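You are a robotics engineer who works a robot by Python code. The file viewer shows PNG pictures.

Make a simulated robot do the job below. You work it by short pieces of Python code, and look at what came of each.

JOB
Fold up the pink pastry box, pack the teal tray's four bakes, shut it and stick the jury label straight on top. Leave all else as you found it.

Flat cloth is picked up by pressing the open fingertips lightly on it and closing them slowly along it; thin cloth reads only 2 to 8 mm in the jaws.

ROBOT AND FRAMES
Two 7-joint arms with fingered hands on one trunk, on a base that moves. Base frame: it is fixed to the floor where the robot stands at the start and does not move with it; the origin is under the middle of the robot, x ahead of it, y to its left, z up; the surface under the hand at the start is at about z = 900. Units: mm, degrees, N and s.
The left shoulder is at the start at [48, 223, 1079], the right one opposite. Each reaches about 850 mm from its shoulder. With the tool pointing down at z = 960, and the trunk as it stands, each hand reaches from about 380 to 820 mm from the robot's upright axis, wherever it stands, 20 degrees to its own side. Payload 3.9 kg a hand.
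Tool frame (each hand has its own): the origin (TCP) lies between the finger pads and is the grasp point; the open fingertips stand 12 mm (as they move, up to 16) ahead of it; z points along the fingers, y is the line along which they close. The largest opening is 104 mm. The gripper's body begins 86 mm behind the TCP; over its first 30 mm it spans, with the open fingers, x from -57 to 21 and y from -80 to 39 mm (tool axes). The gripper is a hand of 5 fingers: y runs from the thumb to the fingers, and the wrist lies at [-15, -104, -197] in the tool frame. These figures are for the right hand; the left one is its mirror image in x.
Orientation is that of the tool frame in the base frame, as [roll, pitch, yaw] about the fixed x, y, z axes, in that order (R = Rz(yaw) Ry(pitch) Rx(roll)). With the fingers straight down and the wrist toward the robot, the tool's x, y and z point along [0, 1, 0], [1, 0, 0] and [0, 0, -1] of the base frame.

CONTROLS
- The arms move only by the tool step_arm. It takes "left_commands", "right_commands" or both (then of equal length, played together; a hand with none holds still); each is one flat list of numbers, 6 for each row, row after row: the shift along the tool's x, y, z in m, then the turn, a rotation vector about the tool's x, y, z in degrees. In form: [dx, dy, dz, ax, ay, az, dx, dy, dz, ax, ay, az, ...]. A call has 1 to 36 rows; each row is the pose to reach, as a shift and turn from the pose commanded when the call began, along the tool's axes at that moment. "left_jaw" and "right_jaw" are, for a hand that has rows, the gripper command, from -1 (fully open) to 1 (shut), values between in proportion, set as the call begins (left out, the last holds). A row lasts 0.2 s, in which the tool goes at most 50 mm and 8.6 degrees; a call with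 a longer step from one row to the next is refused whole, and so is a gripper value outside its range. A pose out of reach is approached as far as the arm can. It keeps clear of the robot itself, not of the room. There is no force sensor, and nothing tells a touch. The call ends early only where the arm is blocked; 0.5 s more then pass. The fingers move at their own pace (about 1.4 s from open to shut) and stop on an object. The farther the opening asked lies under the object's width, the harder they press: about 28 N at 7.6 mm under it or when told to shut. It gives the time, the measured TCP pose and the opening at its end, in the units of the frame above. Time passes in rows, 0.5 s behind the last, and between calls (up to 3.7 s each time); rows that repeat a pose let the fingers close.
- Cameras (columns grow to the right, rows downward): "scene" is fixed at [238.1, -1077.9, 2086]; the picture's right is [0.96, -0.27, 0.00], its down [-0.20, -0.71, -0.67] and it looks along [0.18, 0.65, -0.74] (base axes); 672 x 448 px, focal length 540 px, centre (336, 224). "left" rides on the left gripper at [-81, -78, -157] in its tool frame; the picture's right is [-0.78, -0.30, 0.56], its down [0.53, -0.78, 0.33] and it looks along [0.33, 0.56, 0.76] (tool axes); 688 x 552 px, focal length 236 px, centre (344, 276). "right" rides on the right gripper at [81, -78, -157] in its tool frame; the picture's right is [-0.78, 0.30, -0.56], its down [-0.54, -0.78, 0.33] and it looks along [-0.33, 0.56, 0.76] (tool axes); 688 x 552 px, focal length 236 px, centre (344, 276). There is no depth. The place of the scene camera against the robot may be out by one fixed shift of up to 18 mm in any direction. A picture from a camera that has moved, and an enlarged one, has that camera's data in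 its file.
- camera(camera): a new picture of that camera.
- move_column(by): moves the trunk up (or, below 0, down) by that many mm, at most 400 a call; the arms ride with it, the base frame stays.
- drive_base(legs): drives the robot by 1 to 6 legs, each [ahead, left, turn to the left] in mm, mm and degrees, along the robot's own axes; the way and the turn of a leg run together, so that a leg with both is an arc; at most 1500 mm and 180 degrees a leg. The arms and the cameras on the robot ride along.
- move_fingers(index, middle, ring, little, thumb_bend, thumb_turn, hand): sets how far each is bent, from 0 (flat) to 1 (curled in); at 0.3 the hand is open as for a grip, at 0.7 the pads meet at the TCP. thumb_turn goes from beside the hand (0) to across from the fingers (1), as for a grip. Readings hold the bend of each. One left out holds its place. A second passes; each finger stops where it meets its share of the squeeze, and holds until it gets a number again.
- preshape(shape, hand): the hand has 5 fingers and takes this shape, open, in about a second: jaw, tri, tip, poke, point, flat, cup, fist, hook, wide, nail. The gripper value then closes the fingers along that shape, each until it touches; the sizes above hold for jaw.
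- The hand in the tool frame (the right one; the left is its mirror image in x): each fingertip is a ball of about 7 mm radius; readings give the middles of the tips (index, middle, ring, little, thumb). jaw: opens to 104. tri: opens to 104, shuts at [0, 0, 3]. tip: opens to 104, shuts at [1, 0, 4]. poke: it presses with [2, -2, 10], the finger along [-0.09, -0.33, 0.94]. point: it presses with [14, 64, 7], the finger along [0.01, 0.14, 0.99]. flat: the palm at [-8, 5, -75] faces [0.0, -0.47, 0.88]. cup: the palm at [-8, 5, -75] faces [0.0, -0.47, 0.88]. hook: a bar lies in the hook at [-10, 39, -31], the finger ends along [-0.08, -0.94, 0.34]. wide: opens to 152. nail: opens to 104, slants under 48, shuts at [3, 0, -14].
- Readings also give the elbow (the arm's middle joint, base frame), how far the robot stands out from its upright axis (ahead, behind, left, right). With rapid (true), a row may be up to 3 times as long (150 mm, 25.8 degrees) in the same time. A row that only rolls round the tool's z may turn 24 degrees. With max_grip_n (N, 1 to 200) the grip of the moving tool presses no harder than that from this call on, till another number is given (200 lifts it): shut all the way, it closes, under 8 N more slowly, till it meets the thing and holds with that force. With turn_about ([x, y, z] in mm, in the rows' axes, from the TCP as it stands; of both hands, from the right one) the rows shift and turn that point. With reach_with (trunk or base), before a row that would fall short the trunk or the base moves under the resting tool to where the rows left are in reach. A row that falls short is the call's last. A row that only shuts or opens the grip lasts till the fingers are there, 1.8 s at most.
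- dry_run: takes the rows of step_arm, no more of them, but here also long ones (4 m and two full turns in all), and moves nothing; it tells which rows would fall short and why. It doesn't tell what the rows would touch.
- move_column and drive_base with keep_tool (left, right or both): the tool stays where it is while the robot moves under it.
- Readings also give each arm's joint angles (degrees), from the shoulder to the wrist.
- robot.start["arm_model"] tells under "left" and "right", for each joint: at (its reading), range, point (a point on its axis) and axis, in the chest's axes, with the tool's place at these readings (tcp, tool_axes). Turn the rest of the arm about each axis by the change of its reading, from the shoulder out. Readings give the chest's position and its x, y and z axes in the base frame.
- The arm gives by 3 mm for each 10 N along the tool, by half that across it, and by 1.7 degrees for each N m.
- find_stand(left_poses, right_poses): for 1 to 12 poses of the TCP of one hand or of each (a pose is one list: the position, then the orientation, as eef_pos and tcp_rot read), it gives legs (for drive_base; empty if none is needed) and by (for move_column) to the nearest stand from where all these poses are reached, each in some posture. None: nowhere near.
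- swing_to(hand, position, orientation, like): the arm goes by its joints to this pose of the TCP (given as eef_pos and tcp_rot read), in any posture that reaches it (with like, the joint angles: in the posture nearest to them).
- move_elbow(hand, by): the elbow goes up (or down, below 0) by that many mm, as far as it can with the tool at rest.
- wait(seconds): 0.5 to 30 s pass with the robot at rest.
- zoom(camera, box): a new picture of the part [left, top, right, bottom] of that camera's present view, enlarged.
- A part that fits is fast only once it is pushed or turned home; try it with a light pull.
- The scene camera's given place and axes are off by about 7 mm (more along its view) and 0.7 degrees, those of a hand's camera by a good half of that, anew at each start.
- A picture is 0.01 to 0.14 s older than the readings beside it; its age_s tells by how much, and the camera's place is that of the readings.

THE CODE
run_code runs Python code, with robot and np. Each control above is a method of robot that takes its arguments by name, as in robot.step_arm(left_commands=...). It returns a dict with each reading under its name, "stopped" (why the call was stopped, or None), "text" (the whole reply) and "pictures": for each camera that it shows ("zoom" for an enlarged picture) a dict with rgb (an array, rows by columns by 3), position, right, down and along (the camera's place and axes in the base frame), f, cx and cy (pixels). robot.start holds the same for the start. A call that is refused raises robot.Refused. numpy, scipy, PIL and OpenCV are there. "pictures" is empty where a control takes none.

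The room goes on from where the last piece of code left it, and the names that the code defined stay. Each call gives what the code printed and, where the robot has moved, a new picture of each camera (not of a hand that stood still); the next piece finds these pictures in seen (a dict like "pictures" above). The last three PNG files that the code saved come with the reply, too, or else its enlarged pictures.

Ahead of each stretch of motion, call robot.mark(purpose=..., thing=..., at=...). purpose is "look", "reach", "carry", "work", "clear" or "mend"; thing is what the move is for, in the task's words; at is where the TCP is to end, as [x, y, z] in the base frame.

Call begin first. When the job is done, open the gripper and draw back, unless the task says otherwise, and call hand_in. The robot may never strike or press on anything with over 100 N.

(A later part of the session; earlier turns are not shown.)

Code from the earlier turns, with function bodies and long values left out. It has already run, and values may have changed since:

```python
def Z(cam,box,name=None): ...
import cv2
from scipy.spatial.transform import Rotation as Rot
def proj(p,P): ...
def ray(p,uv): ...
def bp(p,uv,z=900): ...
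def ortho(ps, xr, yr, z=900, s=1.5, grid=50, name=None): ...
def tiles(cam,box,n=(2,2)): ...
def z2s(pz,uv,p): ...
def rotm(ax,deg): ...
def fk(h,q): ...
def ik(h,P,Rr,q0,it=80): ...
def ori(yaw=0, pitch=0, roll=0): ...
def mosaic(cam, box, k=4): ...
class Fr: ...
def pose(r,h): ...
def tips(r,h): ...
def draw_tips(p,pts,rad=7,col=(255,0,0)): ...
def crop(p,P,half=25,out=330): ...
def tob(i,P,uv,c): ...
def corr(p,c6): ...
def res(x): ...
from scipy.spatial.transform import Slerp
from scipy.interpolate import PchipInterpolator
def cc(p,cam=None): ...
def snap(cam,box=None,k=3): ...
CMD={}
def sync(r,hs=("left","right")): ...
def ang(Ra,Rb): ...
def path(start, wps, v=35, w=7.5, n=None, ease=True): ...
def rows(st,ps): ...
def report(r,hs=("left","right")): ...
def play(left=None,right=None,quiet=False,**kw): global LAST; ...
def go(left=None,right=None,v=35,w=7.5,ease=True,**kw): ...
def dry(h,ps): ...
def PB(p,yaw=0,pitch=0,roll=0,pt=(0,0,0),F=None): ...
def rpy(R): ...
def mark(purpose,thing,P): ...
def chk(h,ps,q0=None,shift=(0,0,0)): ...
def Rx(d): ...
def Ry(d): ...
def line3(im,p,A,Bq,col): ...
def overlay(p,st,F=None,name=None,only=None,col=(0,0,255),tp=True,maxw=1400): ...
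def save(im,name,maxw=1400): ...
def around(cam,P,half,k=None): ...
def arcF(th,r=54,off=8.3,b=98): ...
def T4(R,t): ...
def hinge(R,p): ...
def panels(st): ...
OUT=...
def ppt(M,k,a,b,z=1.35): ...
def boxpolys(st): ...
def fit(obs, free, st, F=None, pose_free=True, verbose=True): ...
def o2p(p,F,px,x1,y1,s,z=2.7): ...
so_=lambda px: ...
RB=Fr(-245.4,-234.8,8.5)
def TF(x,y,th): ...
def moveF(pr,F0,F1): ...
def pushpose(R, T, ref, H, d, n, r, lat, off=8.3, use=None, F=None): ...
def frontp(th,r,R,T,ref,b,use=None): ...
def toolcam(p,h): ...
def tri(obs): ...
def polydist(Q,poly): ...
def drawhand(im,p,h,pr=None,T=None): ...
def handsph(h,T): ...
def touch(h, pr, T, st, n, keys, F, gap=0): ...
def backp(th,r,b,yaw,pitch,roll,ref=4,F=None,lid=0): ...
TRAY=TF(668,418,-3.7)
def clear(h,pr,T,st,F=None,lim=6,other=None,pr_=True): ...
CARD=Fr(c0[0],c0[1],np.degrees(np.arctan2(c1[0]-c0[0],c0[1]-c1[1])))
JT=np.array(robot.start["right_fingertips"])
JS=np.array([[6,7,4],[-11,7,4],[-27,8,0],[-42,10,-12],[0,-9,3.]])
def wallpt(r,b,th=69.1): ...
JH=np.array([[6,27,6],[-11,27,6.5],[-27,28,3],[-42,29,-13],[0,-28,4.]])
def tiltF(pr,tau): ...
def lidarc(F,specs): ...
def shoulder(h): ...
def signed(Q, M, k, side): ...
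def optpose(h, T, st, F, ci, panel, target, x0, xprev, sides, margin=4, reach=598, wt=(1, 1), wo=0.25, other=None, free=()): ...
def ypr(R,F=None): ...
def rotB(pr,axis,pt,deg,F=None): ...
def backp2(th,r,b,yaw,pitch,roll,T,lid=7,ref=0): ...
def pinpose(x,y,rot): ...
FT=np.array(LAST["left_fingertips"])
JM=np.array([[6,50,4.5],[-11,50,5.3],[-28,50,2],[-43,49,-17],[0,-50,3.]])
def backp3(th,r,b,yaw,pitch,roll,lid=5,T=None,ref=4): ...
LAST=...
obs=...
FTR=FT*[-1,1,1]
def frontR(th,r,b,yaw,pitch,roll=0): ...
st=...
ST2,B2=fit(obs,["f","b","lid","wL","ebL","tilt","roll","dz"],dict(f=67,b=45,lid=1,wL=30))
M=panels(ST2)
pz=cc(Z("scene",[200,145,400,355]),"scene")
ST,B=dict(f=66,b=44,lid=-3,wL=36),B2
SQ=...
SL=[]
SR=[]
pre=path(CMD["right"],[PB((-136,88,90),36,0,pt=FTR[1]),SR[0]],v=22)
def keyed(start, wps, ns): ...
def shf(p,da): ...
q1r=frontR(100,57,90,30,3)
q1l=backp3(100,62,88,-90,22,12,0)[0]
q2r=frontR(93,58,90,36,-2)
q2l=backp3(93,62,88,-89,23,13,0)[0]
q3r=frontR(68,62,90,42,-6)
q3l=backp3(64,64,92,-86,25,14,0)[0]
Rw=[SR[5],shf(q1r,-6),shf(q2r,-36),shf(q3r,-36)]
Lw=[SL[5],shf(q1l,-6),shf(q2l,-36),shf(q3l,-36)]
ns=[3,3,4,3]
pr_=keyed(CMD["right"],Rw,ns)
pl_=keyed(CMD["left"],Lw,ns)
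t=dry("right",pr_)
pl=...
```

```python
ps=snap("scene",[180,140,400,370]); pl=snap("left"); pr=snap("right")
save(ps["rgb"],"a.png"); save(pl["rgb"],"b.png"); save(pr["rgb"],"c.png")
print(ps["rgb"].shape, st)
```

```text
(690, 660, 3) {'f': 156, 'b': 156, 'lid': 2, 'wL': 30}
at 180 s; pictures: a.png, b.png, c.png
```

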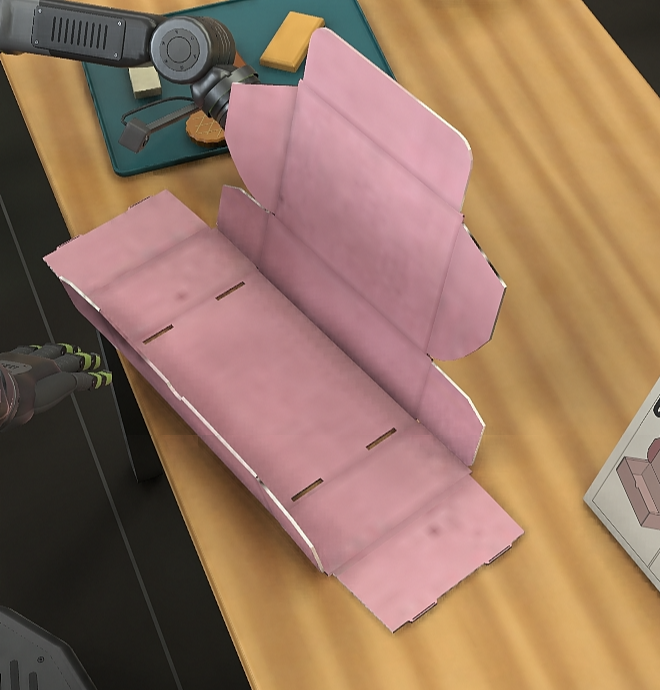

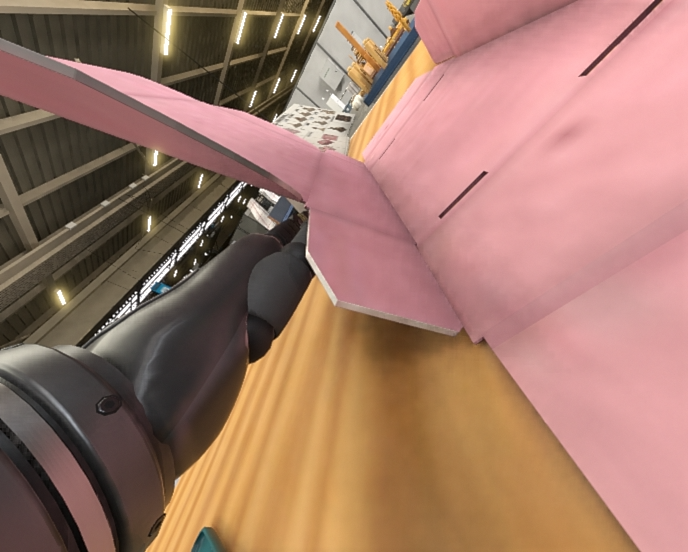

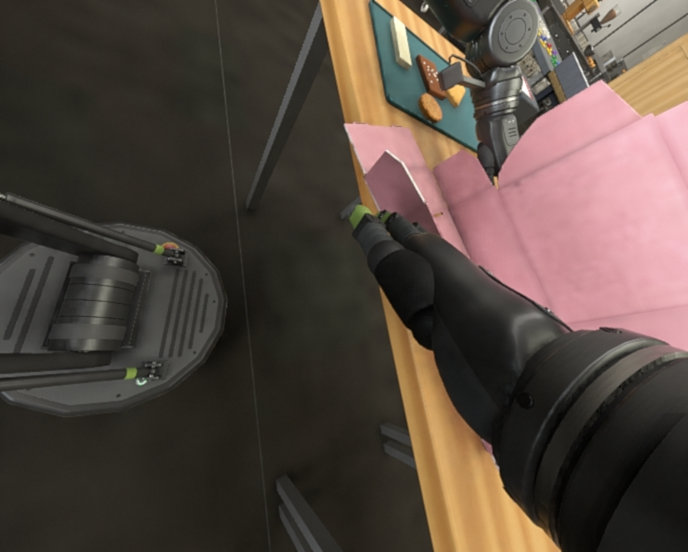

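```python
for k,v in OUT.items():
    if not k.endswith("R"): print(k,np.round(v,1).tolist())
obs=[(ps,(230,291),"base",41.7,116.7),(ps,(158,334),"base",-41.7,116.7),(ps,(381,438),"base",41.7,-116.7),(ps,(307,489),"base",-41.7,-116.7),
(pl,(463,195),"base",41.7,116.7),(pl,(337,303),"ebL",134,194.6),(pl,(306,203),"lid",152.5,112.5),(ps,(484,426),"ebR",134,-194.6),(ps,(181,399),"f",-151.7,0),(ps,(463,220),"lid",305.7,-112),(ps,(300,83),"lid",305.7,112),(ps,(233,84),"wL",285,176)]
st,G=fit(obs[:-1],["f","b","lid"],dict(f=80,b=72,lid=0,wL=30),Fr(299,-160,25.5))
overlay(ps,st,G,"a.png"); overlay(pl,st,G,"b.png"); overlay(pr,st,G,"c.png");
```

```text
base [[79, 123], [79, -123], [-79, -123], [-79, 123]]
f [[-79.0, 120.6], [-151.7, 120.6], [-151.7, 9.5], [-142.0, 0.0], [-151.7, -9.5], [-151.7, -120.6], [-79.0, -120.6]]
b [[79.0, 120.6], [151.7, 120.6], [151.7, -120.6], [79.0, -120.6]]
lid [[151.7, 112.5], [306.7, 112.5], [306.7, -112.5], [151.7, -112.5]]
tuck [[305.7, 107.5], [355.0, 107.5], [367.0, 101.0], [373.0, 88.0], [373.0, -88.0], [367.0, -101.0], [355.0, -107.5], [305.7, -107.5]]
efL [[-82.0, 120.6], [-82.0, 190.5], [-86.0, 194.6], [-134.0, 194.6], [-147.0, 170.0], [-150.0, 120.6]]
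ebL [[82.0, 120.6], [82.0, 190.5], [86.0, 194.6], [134.0, 194.6], [147.0, 170.0], [150.0, 120.6]]
wL [[153.7, 112.0], [157.7, 126.0], [168.7, 142.0], [190.0, 160.0], [219.7, 176.0], [277.4, 176.0], [300.0, 112.0]]
sL [[80.0, 123.5], [80.0, 197.0], [-80.0, 197.0], [-80.0, 123.5]]
pL [[76.0, 197.0], [76.0, 203.5], [-76.0, 203.5], [-76.0, 197.0]]
iL [[76.0, 203.5], [73.0, 273.7], [57.0, 273.7], [55.0, 276.7], [29.0, 276.7], [27.0, 273.7], [-27.0, 273.7], [-29.0, 276.7], [-55.0, 276.7], [-57.0, 273.7], [-73.0, 273.7], [-76.0, 203.5]]
pose [ 305.6 -160.1] 26.04 {'f': 79.1, 'b': 71.9, 'lid': 2.4} res [ 0.   1.3  0.4  2.   1.4  1.5  1.8  1.7 -0.7  1.   0.5 -1.3  0.9  1.   0.8  0.9 -4.6 -5.9  0.2 -1.7 -1.  -0.6]
at 180 s; pictures: a.png, b.png, c.png
```

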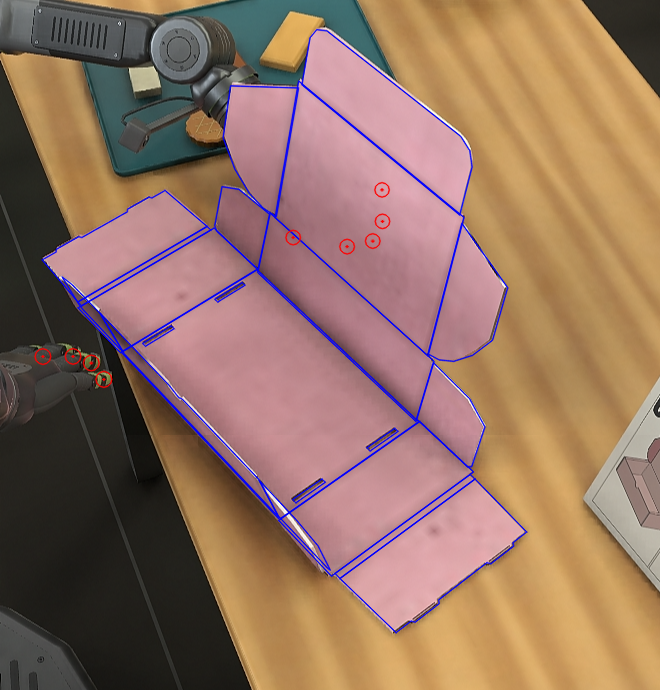

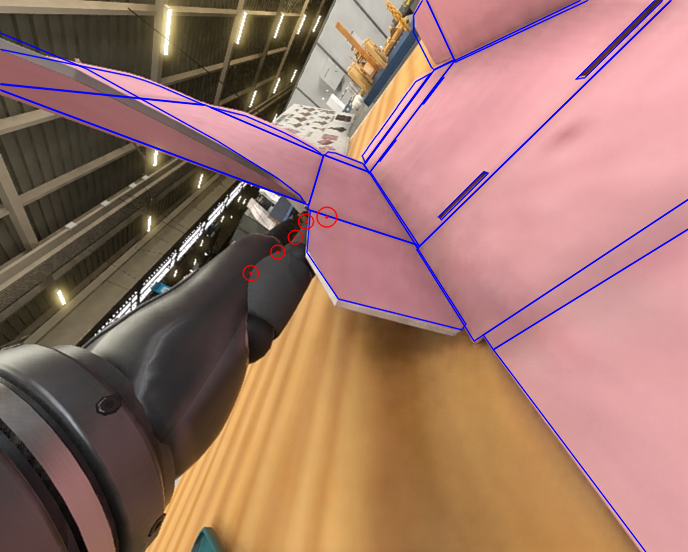

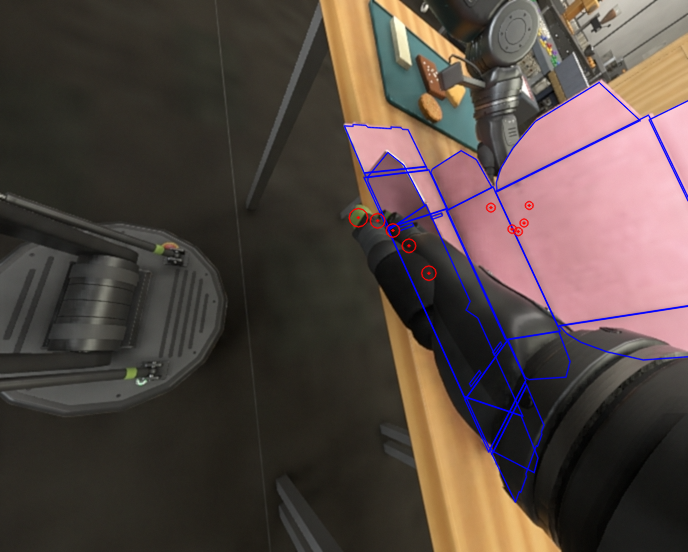

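```python
B=G
print("corner RB",RB.l(B.w([[-73,273.7,0],[-76,203,0],[73,273.7,0],[-80,123,0]])).round())
print("tray corners B",B.l(TRAY.w([[x,y,0] for x in(-156,156) for y in(-115,115)])).round())
print("card B",B.l(CARD.w([0,0,0])).round())
for h in("left","right"):
    print(h,"shoulder",B.l(shoulder(h)).round(),"tcp",B.l(CMD[h][0]).round(),np.round(ypr(B.R.T@CMD[h][1])) ); print(B.l(tips(LAST,h)).round())
mir=lambda T: np.array(T)*[-1,1,1]
print(JT,JM,JH,JS,sep="\n")
clear("left",CMD["left"],FT,st,lim=15); clear("right",CMD["right"],FTR,st,lim=15)
for yw in (45,60,75,90):
    p=PB([-8,-50,4],yw,0,0); chk("right",[p]); clear("right",p,JM,st,lim=15)
```

```text
corner RB [[404. 231.   0.]
 [422. 163.   0.]
 [543. 275.   0.]
 [443.  86.   0.]]
tray corners B [[ 48. 321.   0.]
 [131. 536.   0.]
 [339. 208.   0.]
 [422. 423.   0.]]
card B [ 132. -278.    0.]
left shoulder [-315.  450.  285.] tcp [161. 124.  -1.] [-117.   25.   14.]
[[135.  47.  59.]
 [159.  37.  57.]
 [178.  46.  64.]
 [198.  70.  76.]
 [106.  93.  54.]]
right shoulder [-523.   56.  284.] tcp [-222.   54.   44.] [11. -6.  0.]
[[-153.  122.   58.]
 [-131.  110.   52.]
 [-124.   88.   57.]
 [-129.   56.   69.]
 [-199.  122.   83.]]
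[[  5.8  58.5   3. ]
 [-11.6  58.2   3.8]
 [-28.1  58.6   0.4]
 [-43.2  57.4 -19.6]
 [  0.  -59.3   2.4]]
[[  6.   50.    4.5]
 [-11.   50.    5.3]
 [-28.   50.    2. ]
 [-43.   49.  -17. ]
 [  0.  -50.    3. ]]
[[  6.   27.    6. ]
 [-11.   27.    6.5]
 [-27.   28.    3. ]
 [-42.   29.  -13. ]
 [  0.  -28.    4. ]]
[[  6.   7.   4.]
 [-11.   7.   4.]
 [-27.   8.   0.]
 [-42.  10. -12.]
 [  0.  -9.   3.]]
   thumb3/b- -0; thumb2/ebL- 4; thumb2/lid- 6; thumb2/wL- 7
   
 ok 53 [ 69  33 -69  83  88 -62 -30] elbow [-364. -212.  181.] wrist [ -71. -134.  201.]
   thumb3/base- -10; thumb3/table -8
 ok 44 [ 69  29 -67  75  95 -71 -50] elbow [-345. -199.  178.] wrist [ -47. -148.  201.]
   thumb3/base- -10; thumb3/table -8
 ok 35 [ 71  24 -67  66 101 -80 -68] elbow [-322. -184.  185.] wrist [ -21. -155.  201.]
   thumb3/base- -10; thumb3/table -8; thumb3/sR+ 15
 ok 27 [ 75  19 -71  55 106 -88 -84] elbow [-296. -165.  199.] wrist [   7. -154.  201.]
   thumb3/base- -10; thumb3/table -8; thumb3/sR+ 13
at 180 s; pictures: none, as the robot has not moved
```

```python
JSL=mir(JS); JTL=mir(JT); JHL=mir(JH)
hold=PB([-8,-50,4],60,0,0)
def earpose(h,T,key,th,u,w,o,st,gap=0,F=None,other=None,show=True):
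    F=F or B; s=dict(st); s[key]=th; M=panels(s); sa=1 if key[1]=="b" else -1; sb=1 if key[2]=="L" else -1
    p=ppt(M,key,sa*(79+u),sb*(120.3+w),0); n=-M[key][:3,2]
    pr=touch(h,PB(p,*o,F=F),T,s,n,[key],F,gap)
    if show: print(key,th,"tcp",F.l(pr[0]).round(),end=""); clear(h,pr,T,s,F,lim=10,other=other)
    return pr
s0=dict(st,b=70,wL=32)
for th,u,w,o in [(-10,40,62,(-95,25,0)),(0,40,62,(-95,25,0)),(25,40,60,(-90,22,0)),(50,42,58,(-80,20,0)),(75,44,56,(-65,20,0)),(100,46,55,(-55,18,0)),(118,46,55,(-45,18,0)),(132,46,55,(-40,18,0))]:
    p=earpose("left",JSL,"ebL",th,u,w,o,s0,other=(hold,JM)); chk("left",[p])
s1=dict(s0,ebL=77)
for th,u,w,o in [(-10,44,55,(-40,18,0)),(0,44,55,(-40,18,0)),(25,44,55,(-45,18,0)),(50,44,55,(-50,18,0)),(75,44,55,(-55,18,0)),(100,46,52,(-60,15,0)),(118,48,50,(-60,10,0)),(132,48,50,(-60,5,0))]:
    p=earpose("left",JSL,"efL",th,u,w,o,s1,other=(hold,JM)); chk("left",[p])
```

```text
ebL -10 tcp [129. 177.  26.]   index1/ebL- 0
 ok 50 [ 41  40 -28  83  99 -65 -56] elbow [-64. 548.  97.] wrist [159. 353. 160.]
ebL 0 tcp [121. 182.  29.]   index1/ebL- 0
 ok 51 [ 40  42 -27  85  99 -64 -55] elbow [-67. 558.  98.] wrist [151. 358. 163.]
ebL 25 tcp [ 96. 188.  38.]   index1/ebL- 0
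 ok 47 [ 40  50 -35  97  97 -55 -42] elbow [-69. 596. 124.] wrist [111. 359. 181.]
ebL 50 tcp [ 69. 180.  50.]   index2/ebL- 0; middle1/wL- 10
 ok 34 [ 50  59 -54 110  83 -40 -14] elbow [-60. 625. 174.] wrist [ 55. 346. 199.]
ebL 75 tcp [ 50. 160.  59.]   index2/ebL- 0; ring1/wL+ 2
 ok 23 [ 50  57 -55 121  48 -46  27] elbow [-56. 613. 165.] wrist [ -7. 317. 208.]
ebL 100 tcp [ 40. 135.  65.]   little1/wL+ -2; index2/ebL- 0
 ok 20 [ 53  48 -57 124  35 -62  43] elbow [-41. 569. 149.] wrist [-40. 275. 220.]
ebL 118 tcp [ 39. 114.  65.]   index2/ebL- 0; little2/wL+ 7
 ok 21 [ 55  41 -60 123  24 -74  54] elbow [-32. 528. 137.] wrist [-64. 238. 220.]
ebL 132 tcp [43. 99. 63.]   index2/ebL- 0; little2/wL+ 10
 ok 23 [ 56  36 -61 121  20 -79  58] elbow [-29. 501. 131.] wrist [-70. 214. 219.]
efL -10 tcp [-144.  166.   34.]   little3/efL- 0
 X  0 [ -4   3 -42 144 -26 -92  16] elbow [-331.  464.  -43.] wrist [-250.  259.  166.]
efL 0 tcp [-131.  175.   36.]   ring2/efL- 0
 X  0 [ -2   7 -40 144 -21 -93  18] elbow [-306.  476.  -42.] wrist [-233.  267.  164.]
efL 25 tcp [-97. 185.  43.]   ring2/efL- 0
 X  0 [ 29  40 -54 144   5 -92  54] elbow [-107.  564.   58.] wrist [-176.  295.  178.]
efL 50 tcp [-64. 177.  49.]   index2/efL- 0
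 X  0 [ 40  48 -58 144  17 -79  57] elbow [-71. 586. 112.] wrist [-149.  307.  201.]
efL 75 tcp [-42. 161.  53.]   index2/efL- 0
 ok 4 [ 45  50 -57 140  24 -71  51] elbow [-61. 586. 127.] wrist [-122.  301.  209.]
efL 100 tcp [-33. 136.  57.]   index2/efL- 0
 ok 11 [ 54  48 -62 133  33 -68  48] elbow [-38. 564. 149.] wrist [-96. 275. 220.]
efL 118 tcp [-34. 117.  59.]   index2/efL- 0
 ok 15 [ 64  43 -70 129  39 -71  50] elbow [-16. 531. 175.] wrist [-90. 243. 235.]
efL 132 tcp [-39. 101.  58.]   index2/efL- -0
 ok 20 [ 72  39 -76 124  45 -73  53] elbow [ -2. 501. 199.] wrist [-87. 214. 245.]
at 180 s; pictures: none, as the robot has not moved
```

```python
print({k:(np.round(v,1).tolist() if not isinstance(v,(str,dict,type(None))) else v) for k,v in LAST.items() if k not in("pictures","text") and ("base" in k or "chest" in k or "column" in k or "trunk" in k or "stand" in k)})
BASE=[-204.1,-116.6,-1.8]
def chk2(h,ps,mv=(0,0,0,0),q0=None,show=True):
    # mv: ahead, left, turn, up of the robot
    ch=np.array(LAST["chest position"],float); ca=np.array(LAST["chest axes"]).T; o=np.array([BASE[0],BASE[1],0])
    Rm=rotm([0,0,1],mv[2]); ch=o+Rm@(ch-o)+rotm([0,0,1],BASE[2])@np.array([mv[0],mv[1],mv[3]]); ca=Rm@ca
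    q=q0 or LAST[h+"_joint angles"]; out=[]
    for pr in ps:
        P,R=pr[:2]; q,e1,e2,mg,pts=ik(h,ca.T@(P-ch),ca.T@R,q); ok=e1<2 and e2<1; out.append(round(mg) if ok else -99)
        if show: print(" ok" if ok else " X ",round(mg),np.round(q).astype(int),"elbow",B.l(ca@pts[3]+ch).round(),"wrist",B.l(ca@pts[5]+ch).round())
    return out
Lk=[PB([125,180,28],-90,25),PB([69,180,50],-75,20),PB([40,135,65],-60,20),PB([43,99,63],-55,18),PB([0,170,110],-60,15),PB([-135,170,35],-65,15),PB([-97,185,43],-65,15),PB([-42,161,53],-65,15),PB([-39,101,58],-65,5),
 PB([-100,230,60],-90,30),PB([-65,262,-10],-90,45,pt=JHL[4]),PB([-60,220,100],-90,35,pt=JHL[4]),PB([-50,150,135],-90,15,pt=JHL[4]),PB([-10,230,80],-90,40,pt=JHL[0]),PB([-10,130,120],-90,30,pt=JHL[0]),PB([-10,100,65],-90,10),PB([-10,120,30],-90,0)]
for mv in [(0,0,0,0),(-60,0,20,0),(-80,0,15,0),(-60,-60,20,0),(-40,-100,25,0),(-80,-80,15,0),(0,0,0,120),(-50,0,15,100),(-20,-140,25,0),(-70,-120,10,0)]:
    print(mv,chk2("left",Lk,mv,show=False),chk2("right",[PB([-40,-40,130],55),hold],mv,show=False))
```

```text
{'trunk travel left (down, up)': [-299.0, 93.0], 'stands out': [659.0, 368.0, 515.0, 534.0], 'chest position': [-219.7, -114.7, 1185.3], 'chest axes': [[1.0, -0.0, -0.0], [0.0, 1.0, -0.0], [0.0, -0.0, 1.0]]}
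(0, 0, 0, 0) [56, 31, 21, 25, 11, -99, -99, 8, 21, 4, 21, 10, 20, 24, 23, 32, 34] [41, 43]
(-60, 0, 20, 0) [28, 42, 41, 35, 42, 20, 24, 37, 35, 31, 46, 39, 40, 48, 42, 32, 31] [43, 45]
(-80, 0, 15, 0) [31, 45, 44, 39, 42, 20, 25, 37, 39, 31, 46, 39, 44, 50, 45, 36, 35] [40, 42]
(-60, -60, 20, 0) [19, 45, 46, 41, 43, 19, 25, 38, 42, 35, 45, 43, 46, 42, 45, 38, 38] [44, 47]
(-40, -100, 25, 0) [-99, -99, -99, -99, -99, -99, -99, -99, -99, -99, -99, -99, -99, -99, -99, -99, -99] [44, 51]
(-80, -80, 15, 0) [5, 48, 51, 46, 43, 19, 25, 38, 49, 36, 43, 44, 48, 40, 48, 43, 44] [42, 44]
(0, 0, 0, 120) [56, 41, 31, 34, 17, 9, 10, 19, 28, 18, 40, 20, 22, 38, 32, 14, 42] [49, 46]
(-50, 0, 15, 100) [31, 45, 44, 39, 38, 23, 26, 37, 39, 34, 43, 39, 46, 48, 45, 38, 37] [50, 49]
(-20, -140, 25, 0) [-99, -99, -99, -99, -99, -99, -99, -99, -99, -99, -99, -99, -99, -99, -99, -99, -99] [42, 53]
(-70, -120, 10, 0) [27, 52, 49, 51, 38, 14, 21, 33, 43, 35, 39, 42, 47, 37, 45, 48, 46] [42, 41]
at 180 s; pictures: none, as the robot has not moved
```

```python
print(ypr(CMD["left"][1]).round(),ypr(CMD["right"][1]).round())
Lw=[PB([172,160,12],-91,25,10),PB([165,235,72],-92,25,0)]
Rw=[PB([-205,40,105],42,-4,0),PB([-55,-45,125],56,0,0)]
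pL=path(CMD["left"],Lw,30,6,n=9); pR=path(CMD["right"],Rw,30,6,n=9)
s0=dict(st,b=69,wL=32)
for a,b in zip(pL,pR):
    print(B.l(a[0]).round(),B.l(b[0]).round()); clear("left",a,FT,s0,lim=15); clear("right",b,FTR,s0,lim=15)
clear("left",pL[-1],JTL,s0,lim=25); clear("right",pR[-1],JT,s0,lim=25)
dry("left",pL); dry("right",pR)
print(chk2("left",[pL[-1]],(-80,0,15,0)),chk2("right",[pR[-1]],(-80,0,15,0)))
```

```text
[-91.  25.  14.] [37. -6.  0.]
[164. 132.   1.] [-220.   51.   62.]
   thumb3/b- -1; thumb2/ebL- 2; thumb3/lid- 3; thumb3/wL- 4
   
[169. 148.   7.] [-212.   45.   94.]
   thumb3/b- 3; thumb3/lid- 3; thumb3/ebL- 3; thumb3/wL- 4
   
[172. 162.  13.] [-201.   37.  107.]
   thumb3/ebL- 8; thumb3/b- 10; thumb3/wL- 13; thumb3/lid- 14
   
[174. 176.  21.] [-185.   27.  113.]
   
   
[175. 190.  30.] [-164.   15.  118.]
   
   
[174. 203.  40.] [-139.    0.  121.]
   
   
[171. 216.  52.] [-108.  -16.  124.]
   
   
[167. 229.  65.] [-74. -35. 125.]
   
   
[165. 235.  72.] [-55. -45. 125.]
   
   
   thumb3/tray 16
   
 X  13 [ 78   7 -27  15  89 -80 -85] elbow [-118.  471.  227.] wrist [179. 413. 207.]
 ok 40 [ 80  52 -66  86 104 -75 -38] elbow [-386. -211.  249.] wrist [-101. -140.  322.]
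[-99] [40]
at 180 s; pictures: scene
```

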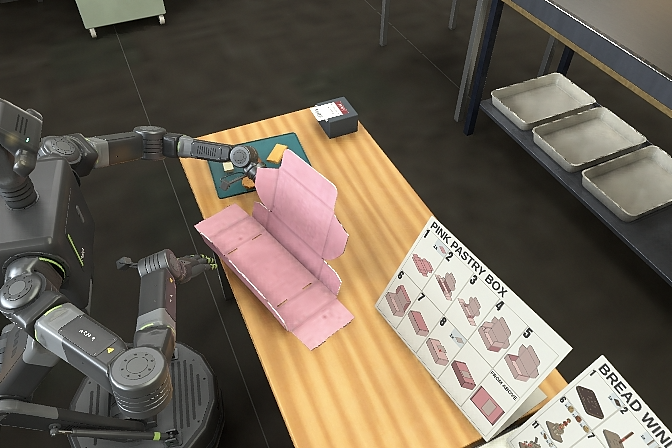

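```python
Lw=[PB([172,165,14],-90,25,10),PB([138,238,74],-80,24,0)]
pL=path(CMD["left"],Lw,30,6,n=9)
for a in pL: clear("left",a,FT,s0,lim=15)
clear("left",pL[-1],JTL,s0,lim=25)
for mv in [(-80,0,15,0),(-60,0,15,0),(-60,20,15,0),(-70,30,15,0),(-50,0,12,60),(-45,0,15,80)]:
    print(mv,chk2("left",[pL[-1]]+Lk,mv,show=False),chk2("right",[pR[-1],hold],mv,show=False))
```

```text
thumb3/b- -0; thumb2/ebL- 3; thumb3/lid- 3; thumb3/wL- 5
   thumb3/b- 3; thumb3/ebL- 4; thumb3/lid- 5; thumb3/wL- 5
   thumb3/ebL- 9; thumb3/b- 11; thumb3/wL- 14
   
   
   
   
   
   
   thumb3/tray 19
(-80, 0, 15, 0) [44, 31, 45, 44, 39, 42, 20, 25, 37, 39, 31, 46, 39, 44, 50, 45, 36, 35] [40, 42]
(-60, 0, 15, 0) [47, 35, 48, 46, 41, 37, 16, 20, 33, 41, 27, 42, 34, 46, 48, 47, 39, 38] [41, 43]
(-60, 20, 15, 0) [47, 35, 47, 44, 39, 37, 17, 21, 33, 38, 26, 40, 33, 44, 47, 46, 37, 36] [41, 43]
(-70, 30, 15, 0) [45, 32, 45, 42, 36, 40, 20, 23, 36, 35, 27, 42, 35, 41, 48, 44, 34, 33] [40, 41]
(-50, 0, 12, 60) [51, 38, 50, 46, 43, 33, 17, 20, 31, 44, 27, 45, 33, 42, 49, 48, 43, 42] [46, 46]
(-45, 0, 15, 80) [46, 34, 47, 45, 40, 36, 20, 23, 35, 40, 31, 45, 36, 44, 50, 46, 39, 38] [49, 49]
at 180 s; pictures: none, as the robot has not moved
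```

```python
mark("reach","the box floor and its left ears",pR[-1][0])
play(left=pL,right=pR)
r=robot.drive_base(legs=[[-80,0,15]],keep_tool="both"); print(r["text"][:900]); sync(r)
r=robot.preshape(shape="jaw",hand="right"); r=robot.preshape(shape="jaw",hand="left"); sync(r); report(r)
ps=snap("scene",[180,140,400,370]); pl=snap("left"); pr=snap("right")
overlay(ps,st,B,"a.png"); overlay(pl,st,B,"b.png"); overlay(pr,st,B,"c.png");
```

```text
t 182.3 stopped None
left B: [137.2 236.9  73.5] err [-0.8 -1.1 -0.5] rot err [ 0.1  0.  -0. ] w 0.0 bend [0.0, 0.01, 0.01, 0.0, 0.32, 0.0] q [ 52  65 -51  99 109 -41 -40]
right B: [-56.7 -45.1 125.4] err [-1.7 -0.1  0.4] rot err [ 0.   0.2 -0.1] w 95.9 bend [0.0, 0.01, 0.0, 0.02, 0.7, 0.0] q [ 99  41 -93  92 117 -61 -38]
t: 185.2
left_eef_pos: [324.7, 112.6, 972.4]
left_tcp_rot: [156.3, 0.2, 36.3]
left_width: 0.0
left_shape: flat
left_bend: [0.0, 0.01, 0.01, 0.0, 0.32, 0.0]
left_fingertips: [[-11.1, 97.1, -25.5], [11.6, 102.6, -15.3], [32.2, 95.1, -20.7], [53.8, 75.9, -36.9], [-41.0, 56.5, -47.7]]
left_joint angles: [69.4, 26.6, -54.5, 57.0, 106.6, -57.5, -56.2]
left_elbow: [-67.4, 292.3, 1078.3]
right_eef_pos: [272.0, -226.7, 1025.3]
right_tcp_rot: [-179.9, -0.2, 172.0]
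right_width: 95.9
right_shape: flat
right_bend: [0.0, 0.01, 0.0, 0.02, 0.7, 0.0]
right_fingertips: [[12.3, 95.1, -24.9], [-11.1, 105.9, -19.4], [-32.0, 97.9, -23.6], [-53.4, 74.3, -32.5], [40.2, 56.0, -46.3]]
right_joint angles: [99.3, 53.9, -93.4, 86.9, 117.3, -63.4, -40.8]
right_elbow: [50.5, -535.8, 1211.5]
trunk travel left (down, up): [-298.0, 93.0]
robot x, y, heading: [-282.8, -126.3, 13.4]
stands out: [725.0, 367.0, 432.0, 544.0]
t 187.0 stopped None
left B: [136.7 236.7  72.4] err [0. 0. 0.] rot err [0. 0. 0.] w 100.1 bend [0.28, 0.26, 0.25, 0.25, 0.32, 0.9] q [ 69  27 -54  57 107 -57 -56]
right B: [-59.6 -44.9 125.4] err [0. 0. 0.] rot err [0. 0. 0.] w 102.9 bend [0.31, 0.3, 0.3, 0.3, 0.3, 0.97] q [ 99  54 -93  87 117 -63 -41]
at 187 s; pictures: scene, right, left, a.png, b.png, c.png
```

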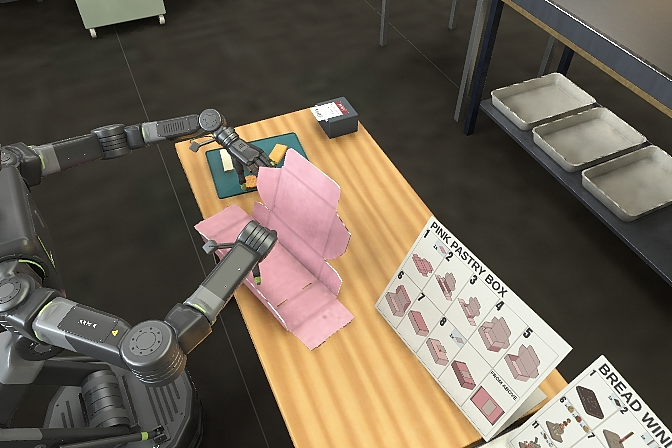

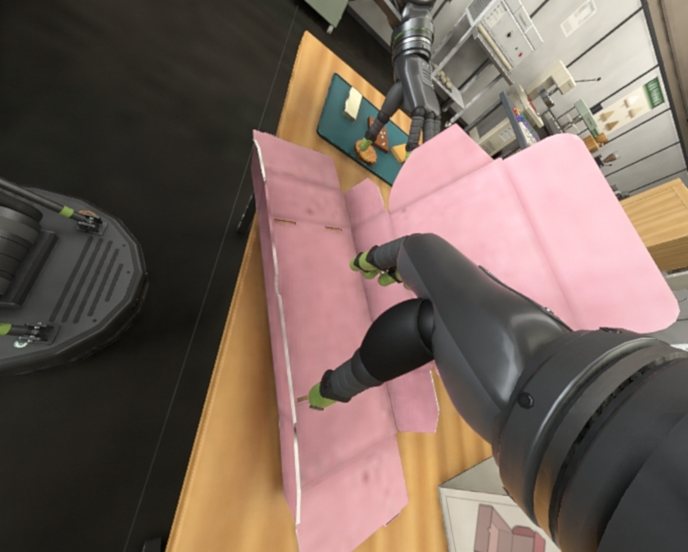

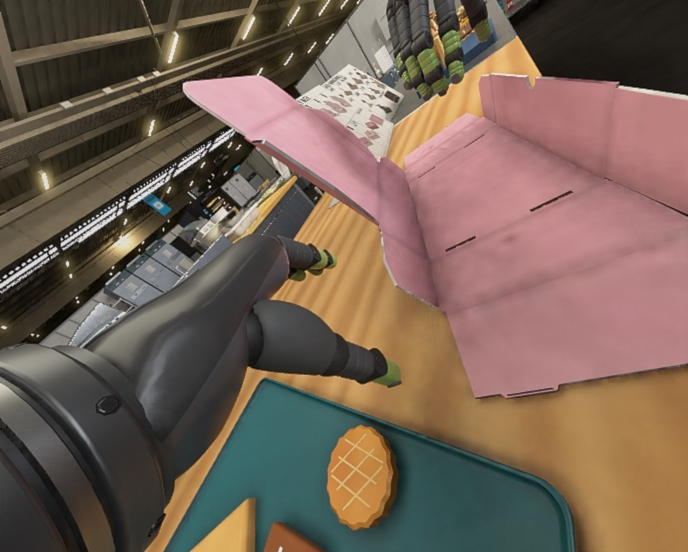

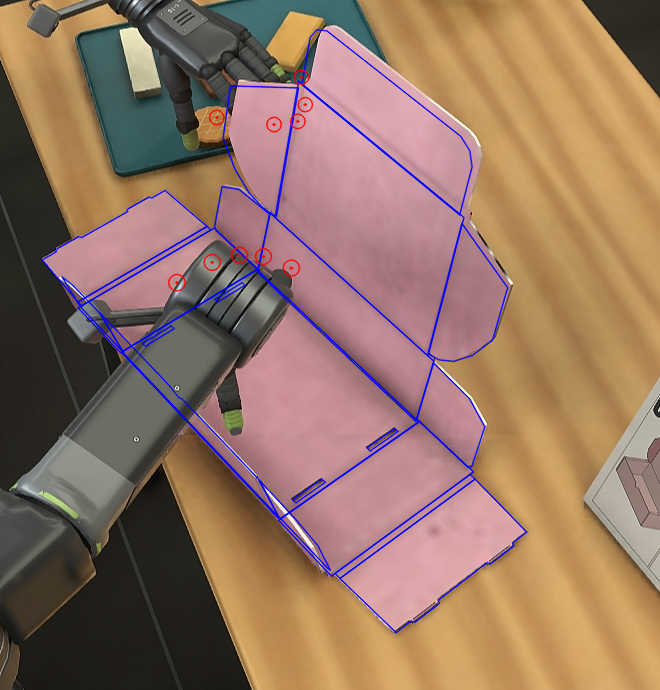

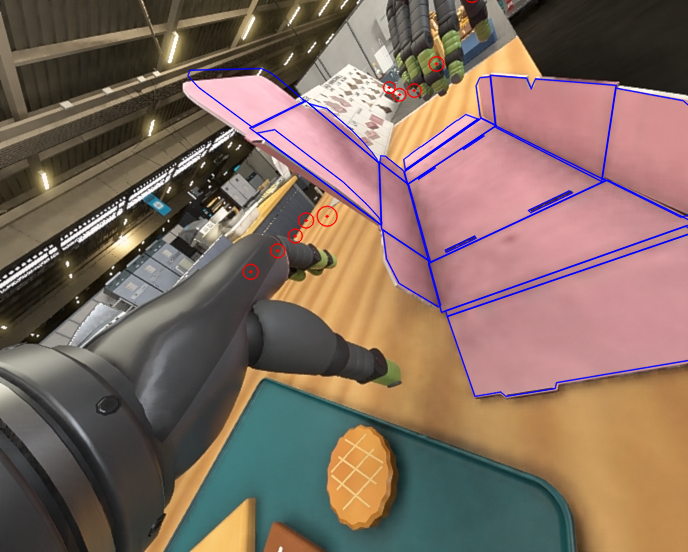

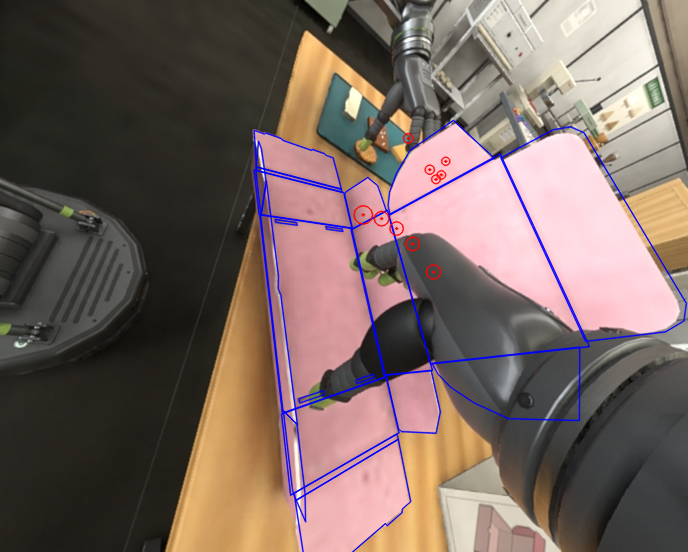

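```python
LAST=r; BASE=[-282.8,-126.3,13.4]
st=dict(f=79,b=70.7,lid=0.5,wL=30)
s0=dict(st)
E1=[]
for th,u,w,o in [(-12,46,58,(-88,30,0)),(0,46,58,(-88,30,0)),(25,46,57,(-85,28,2)),(50,47,56,(-78,26,6)),(75,48,55,(-68,24,10)),(100,49,54,(-58,20,10)),(118,49,54,(-50,17,8)),(132,49,54,(-46,15,6))]:
    E1.append(earpose("left",JSL,"ebL",th,u,w,o,s0,other=(hold,JM)))
print(chk2("left",E1,show=False))
s1=dict(s0,ebL=77); E2=[]
for th,u,w,o in [(-12,47,54,(-72,12,-4)),(0,47,54,(-72,12,-4)),(25,47,54,(-70,12,-4)),(50,47,54,(-68,13,-4)),(75,48,53,(-66,14,-4)),(100,49,52,(-64,13,-4)),(118,49,52,(-62,10,-4)),(132,49,52,(-60,7,-4))]:
    E2.append(earpose("left",JSL,"efL",th,u,w,o,s1,other=(hold,JM)))
print(chk2("left",E2,show=False))
```

```text
ebL -12 tcp [126. 172.  34.]   index2/ebL- 0
ebL 0 tcp [117. 178.  37.]   index2/ebL- 0
ebL 25 tcp [ 95. 184.  44.]   index2/ebL- 0
ebL 50 tcp [ 71. 178.  54.]   index2/ebL- 0
ebL 75 tcp [ 51. 160.  62.]   index2/ebL- 0; little1/wL- 4
ebL 100 tcp [ 41. 135.  67.]   index2/ebL- 0; little2/wL+ 7
ebL 118 tcp [ 40. 115.  67.]   index2/ebL- -0
ebL 132 tcp [ 44. 100.  66.]   index2/ebL- 0
[32, 34, 39, 46, 48, 45, 41, 38]
efL -12 tcp [-158.  160.   34.]   little2/efL- 0
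efL 0 tcp [-149.  174.   36.]   little2/efL- 0
efL 25 tcp [-110.  190.   43.]   little2/efL- 0
efL 50 tcp [-70. 183.  51.]   ring2/efL- 0
efL 75 tcp [-45. 160.  57.]   index2/efL- 0
efL 100 tcp [-34. 136.  60.]   index2/efL- 0
efL 118 tcp [-33. 115.  60.]   index2/efL- 0
efL 132 tcp [-38.  99.  59.]   index2/efL- 0
[22, 22, 26, 33, 39, 44, 45, 41]
at 187 s; pictures: none, as the robot has not moved
```

```python
pR=keyed(CMD["right"],[PB([-12,-50,45],60),PB([-8,-50,16],60),hold],[4,2,2])
pL=keyed(CMD["left"],[PB([134,195,48],-86,29,0),E1[0]],[5,3])
mark("reach","the box floor and its rear left ear",E1[0][0])
play(left=pL,right=pR,left_jaw=1,right_jaw=-0.65,quiet=True)
out=[PB([28,118,84],-50,16,5),PB([-10,135,112],-58,14,2)]
pL=keyed(CMD["left"],E1[1:]+[E1[-1]]+out,[1,2,2,2,2,1,2,1,2,2])
mark("work","fold the rear left ear in",E1[-1][0])
r=play(left=pL)
ps=snap("scene",[180,140,400,370]); pl=snap("left"); pr=snap("right")
st["ebL"]=77
overlay(ps,st,B,"a.png"); overlay(pl,st,B,"b.png"); overlay(pr,st,B,"c.png");
```

```text
Traceback (most recent call last):
  File "code91", line 8, in <module>
    r=play(left=pL)
  File "code14", line 45, in play
    r=robot.step_arm(**a,**kw); LAST=r
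Refused: row 10 steps farther than a row can; nothing moved
at 190 s; pictures: scene, right, left
```

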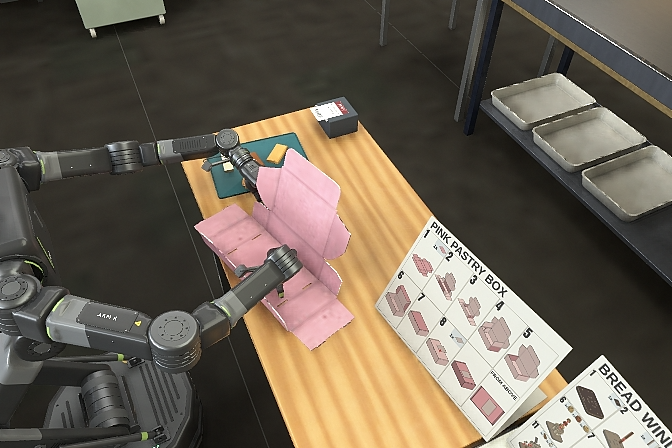

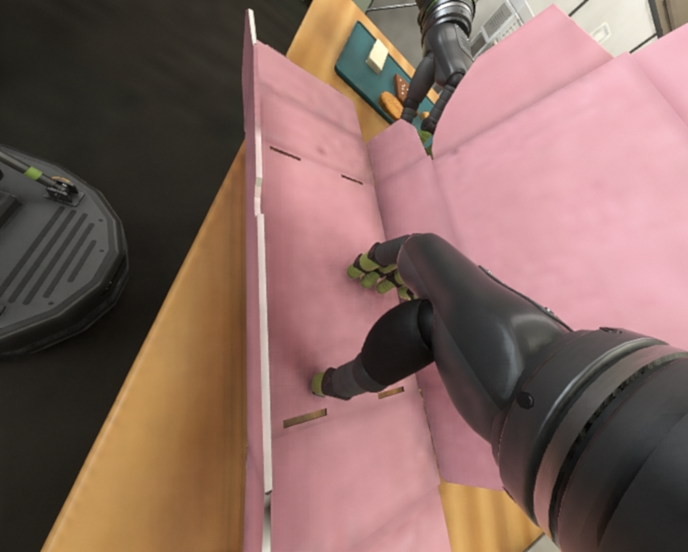

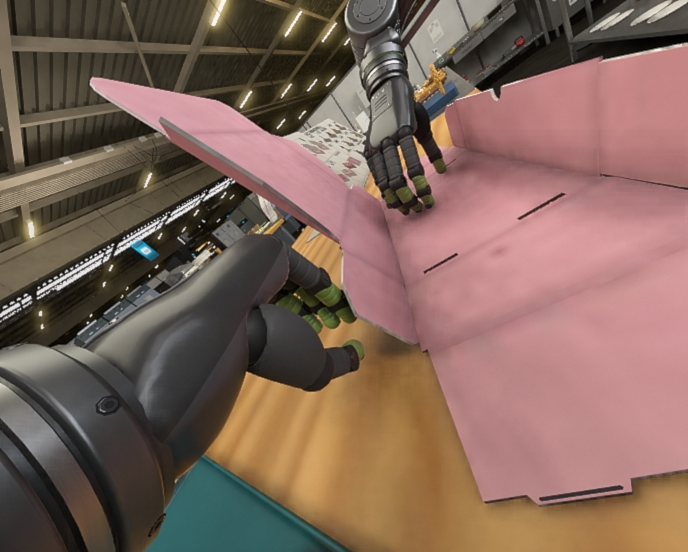

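```python
report(LAST); print(LAST["left_fingertips"],LAST["right_fingertips"])
def kd(start,wps,ns):
    ns=list(ns)
    for it in range(60):
        ps_=keyed(start,wps,ns); a=[start]+ps_; leg=np.repeat(np.arange(len(ns)),ns)
        bad=[leg[i] for i in range(len(ps_)) if np.linalg.norm(a[i+1][0]-a[i][0])>48.5 or ang(a[i][1],a[i+1][1])>8.4]
        if not bad: return ps_
        ns[bad[0]]+=1
pl=snap("left",[200,180,480,420],4); save(pl["rgb"],"b.png")
```

```text
t 189.9 stopped None
left B: [125.6 173.7  34.8] err [-0.2  1.2  1.1] rot err [0.2 0.1 0.1] w 24.8 bend [0.65, 0.63, 0.62, 0.32, 0.58, 1.0] q [ 68  14 -49  39 112 -62 -76]
right B: [ -6.  -51.4  13.7] err [ 2.  -1.4  9.7] rot err [ 0.7 -1.1  0.1] w 86.3 bend [0.37, 0.38, 0.37, 0.38, 0.37, 0.98] q [ 85  43 -92  68 120 -59 -60]
[[-5.9, 13.1, 3.8], [10.5, 17.2, 4.4], [27.4, 18.2, 0.8], [43.5, 57.6, -18.5], [0.3, -23.4, 2.9]] [[6.6, 49.2, 4.2], [-10.6, 49.1, 3.1], [-27.8, 49.8, -0.4], [-42.6, 49.8, -15.7], [0.4, -51.1, 3.4]]
at 191 s; pictures: b.png
```

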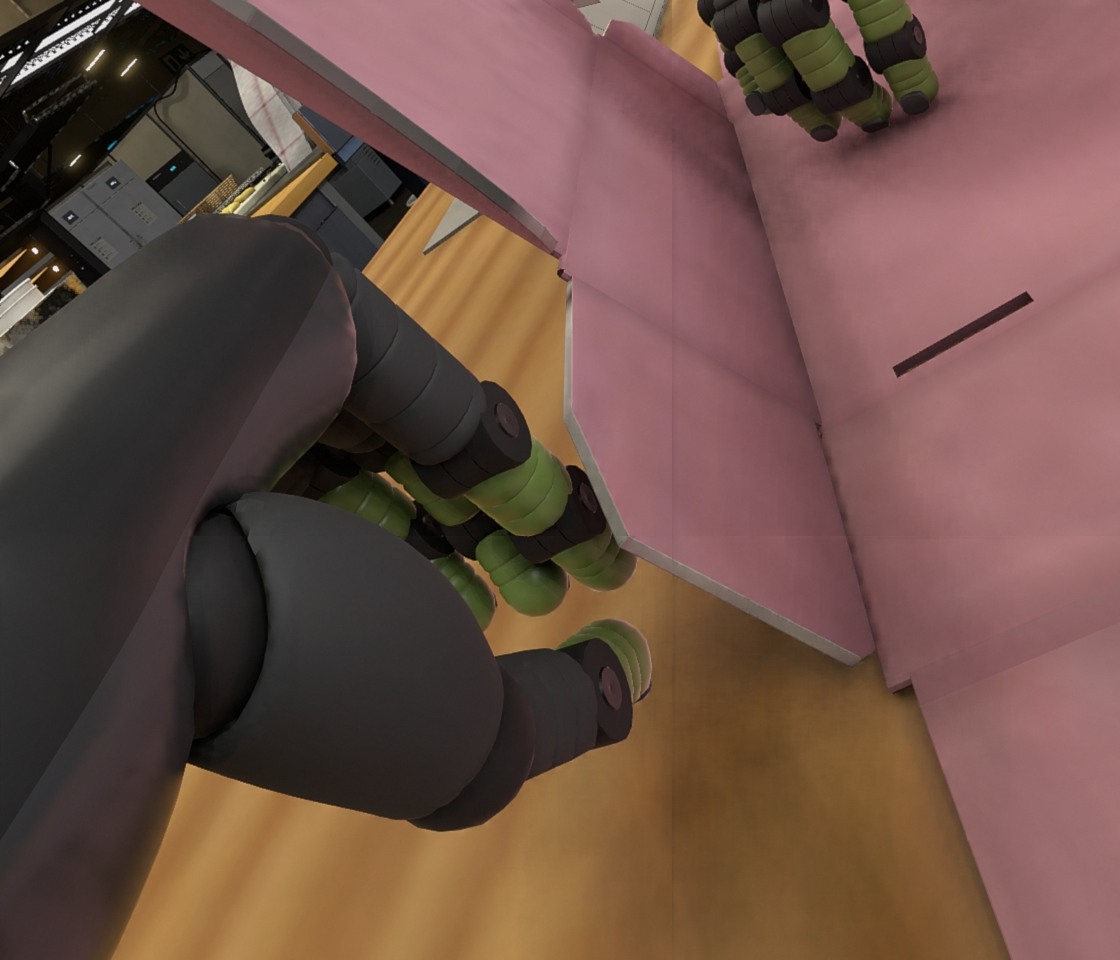

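```python
r=robot.camera(camera="left"); print(r.keys()); print(r["text"][:1200])
pr=snap("right",[300,20,520,200],4); save(pr["rgb"],"c.png")
```

```text
dict_keys(['stopped', 'text', 'taken', 'pictures'])
taken
at 191 s; pictures: c.png
```

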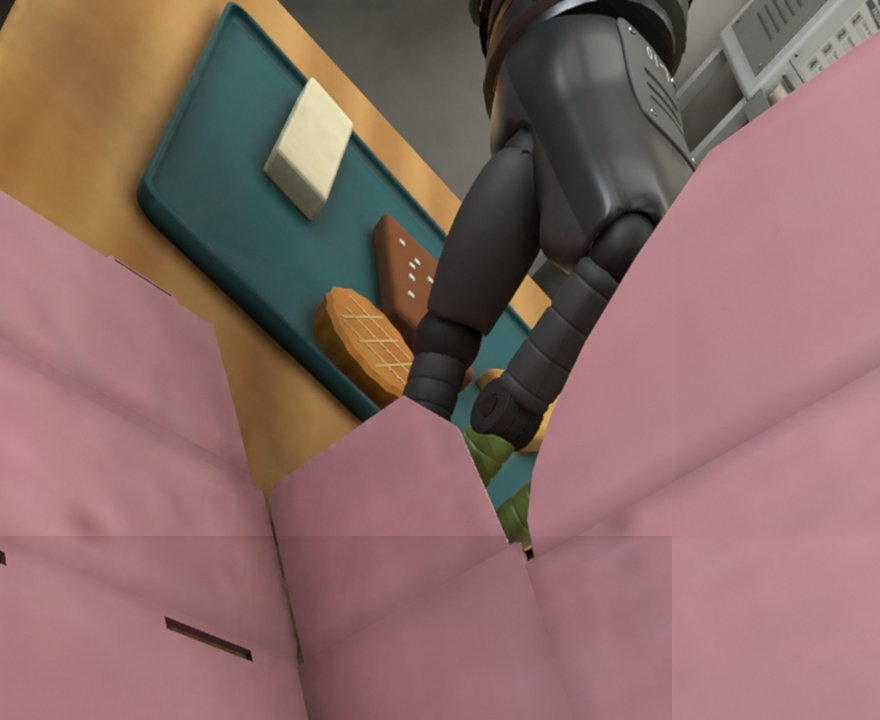

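```python
pl=snap("left",[200,200,400,400],4); 
im=pl["rgb"].copy()
for T,c in ((np.array(LAST["left_fingertips"]),(255,0,0)),(JSL,(0,0,255))):
    P,R=pose(LAST,"left"); uv,z=proj(pl,T@R.T+P)
    for u in uv: cv2.circle(im,(int(u[0]),int(u[1])),6,c,2)
save(im,"b.png")
```

```text
at 191 s; pictures: b.png
```

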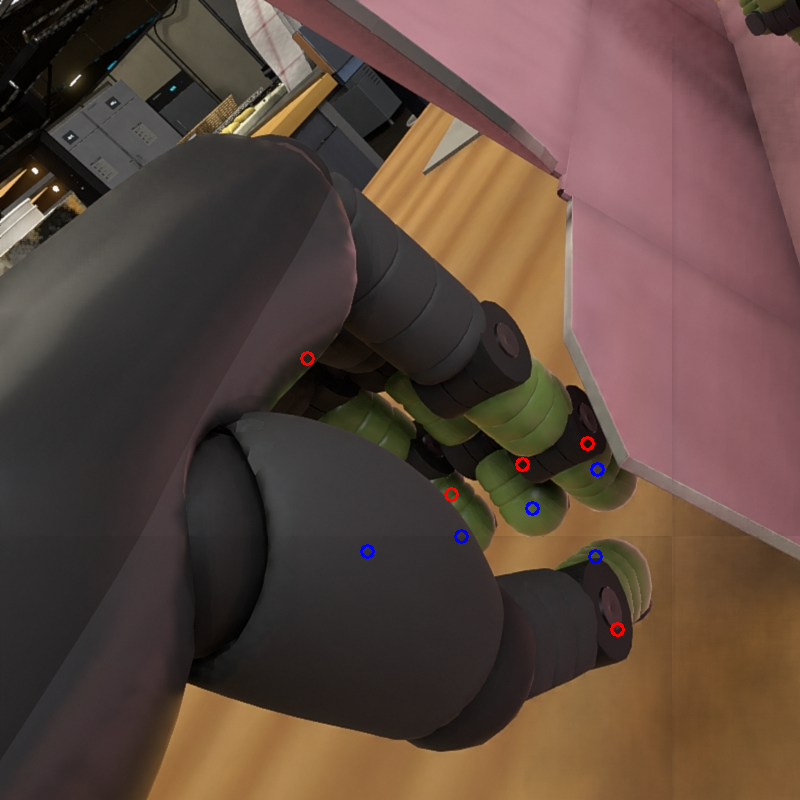

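```python
mark("work","fold the rear left ear in",E1[-1][0])
r=play(left=kd(CMD["left"],[E1[1],E1[2]],[1,2]),left_jaw=0.97); print(r["left_fingertips"])
```

```text
t 191.9 stopped None
left B: [ 95.7 184.8  45.4] err [0.5 1.2 1. ] rot err [-0.   0.3  0.3] w 0.0 bend [0.71, 0.72, 0.71, 0.31, 0.74, 1.0] q [ 64  24 -54  62 107 -53 -61]
right B: [ -6.4 -51.3  13.5] err [ 1.6 -1.3  9.5] rot err [ 0.4 -0.7  0.1] w 87.6 bend [0.37, 0.37, 0.37, 0.38, 0.36, 0.98] q [ 85  43 -92  68 120 -59 -59]
[[-7.7, 2.7, 3.9], [10.8, 1.6, 3.9], [26.8, 3.7, 0.5], [43.5, 57.6, -18.5], [-0.2, -1.8, 1.3]]
at 192 s; pictures: scene, left
```

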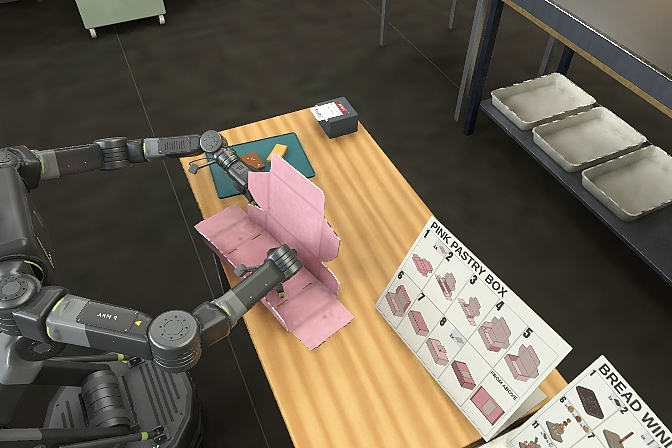

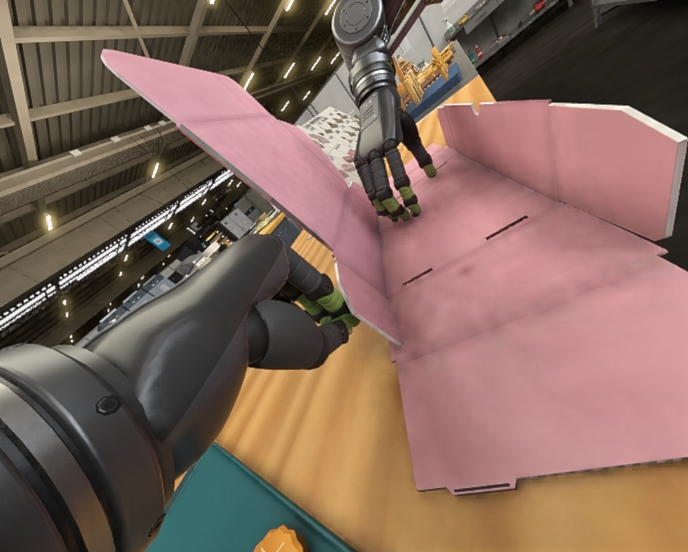

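```python
r=robot.move_fingers(little=0.72,hand="left"); LAST=r; report(r); print(r["left_fingertips"])
ps=snap("scene",[180,140,400,370]); pl=snap("left"); pr=snap("right")
s=dict(st,b=82,ebL=12,lid=1)
overlay(ps,s,B,"a.png"); overlay(pl,s,B,"b.png"); overlay(pr,s,B,"c.png");
```

```text
t 194.2 stopped None
left B: [ 95.4 186.   44.1] err [ 0.2  2.3 -0.3] rot err [-0.   0.4  0.1] w 0.0 bend [0.7, 0.71, 0.71, 0.72, 0.75, 1.0] q [ 63  24 -54  62 107 -53 -61]
right B: [ -4.  -50.6  13.7] err [ 4.  -0.6  9.7] rot err [ 0.2 -0.8 -0.2] w 86.3 bend [0.38, 0.38, 0.37, 0.38, 0.36, 0.98] q [ 85  43 -92  68 119 -59 -59]
[[-7.1, 3.2, 4.0], [10.8, 1.5, 3.0], [26.8, 3.7, 0.5], [40.9, 5.7, -13.7], [1.3, 0.0, -0.4]]
at 194 s; pictures: scene, a.png, b.png, c.png
```

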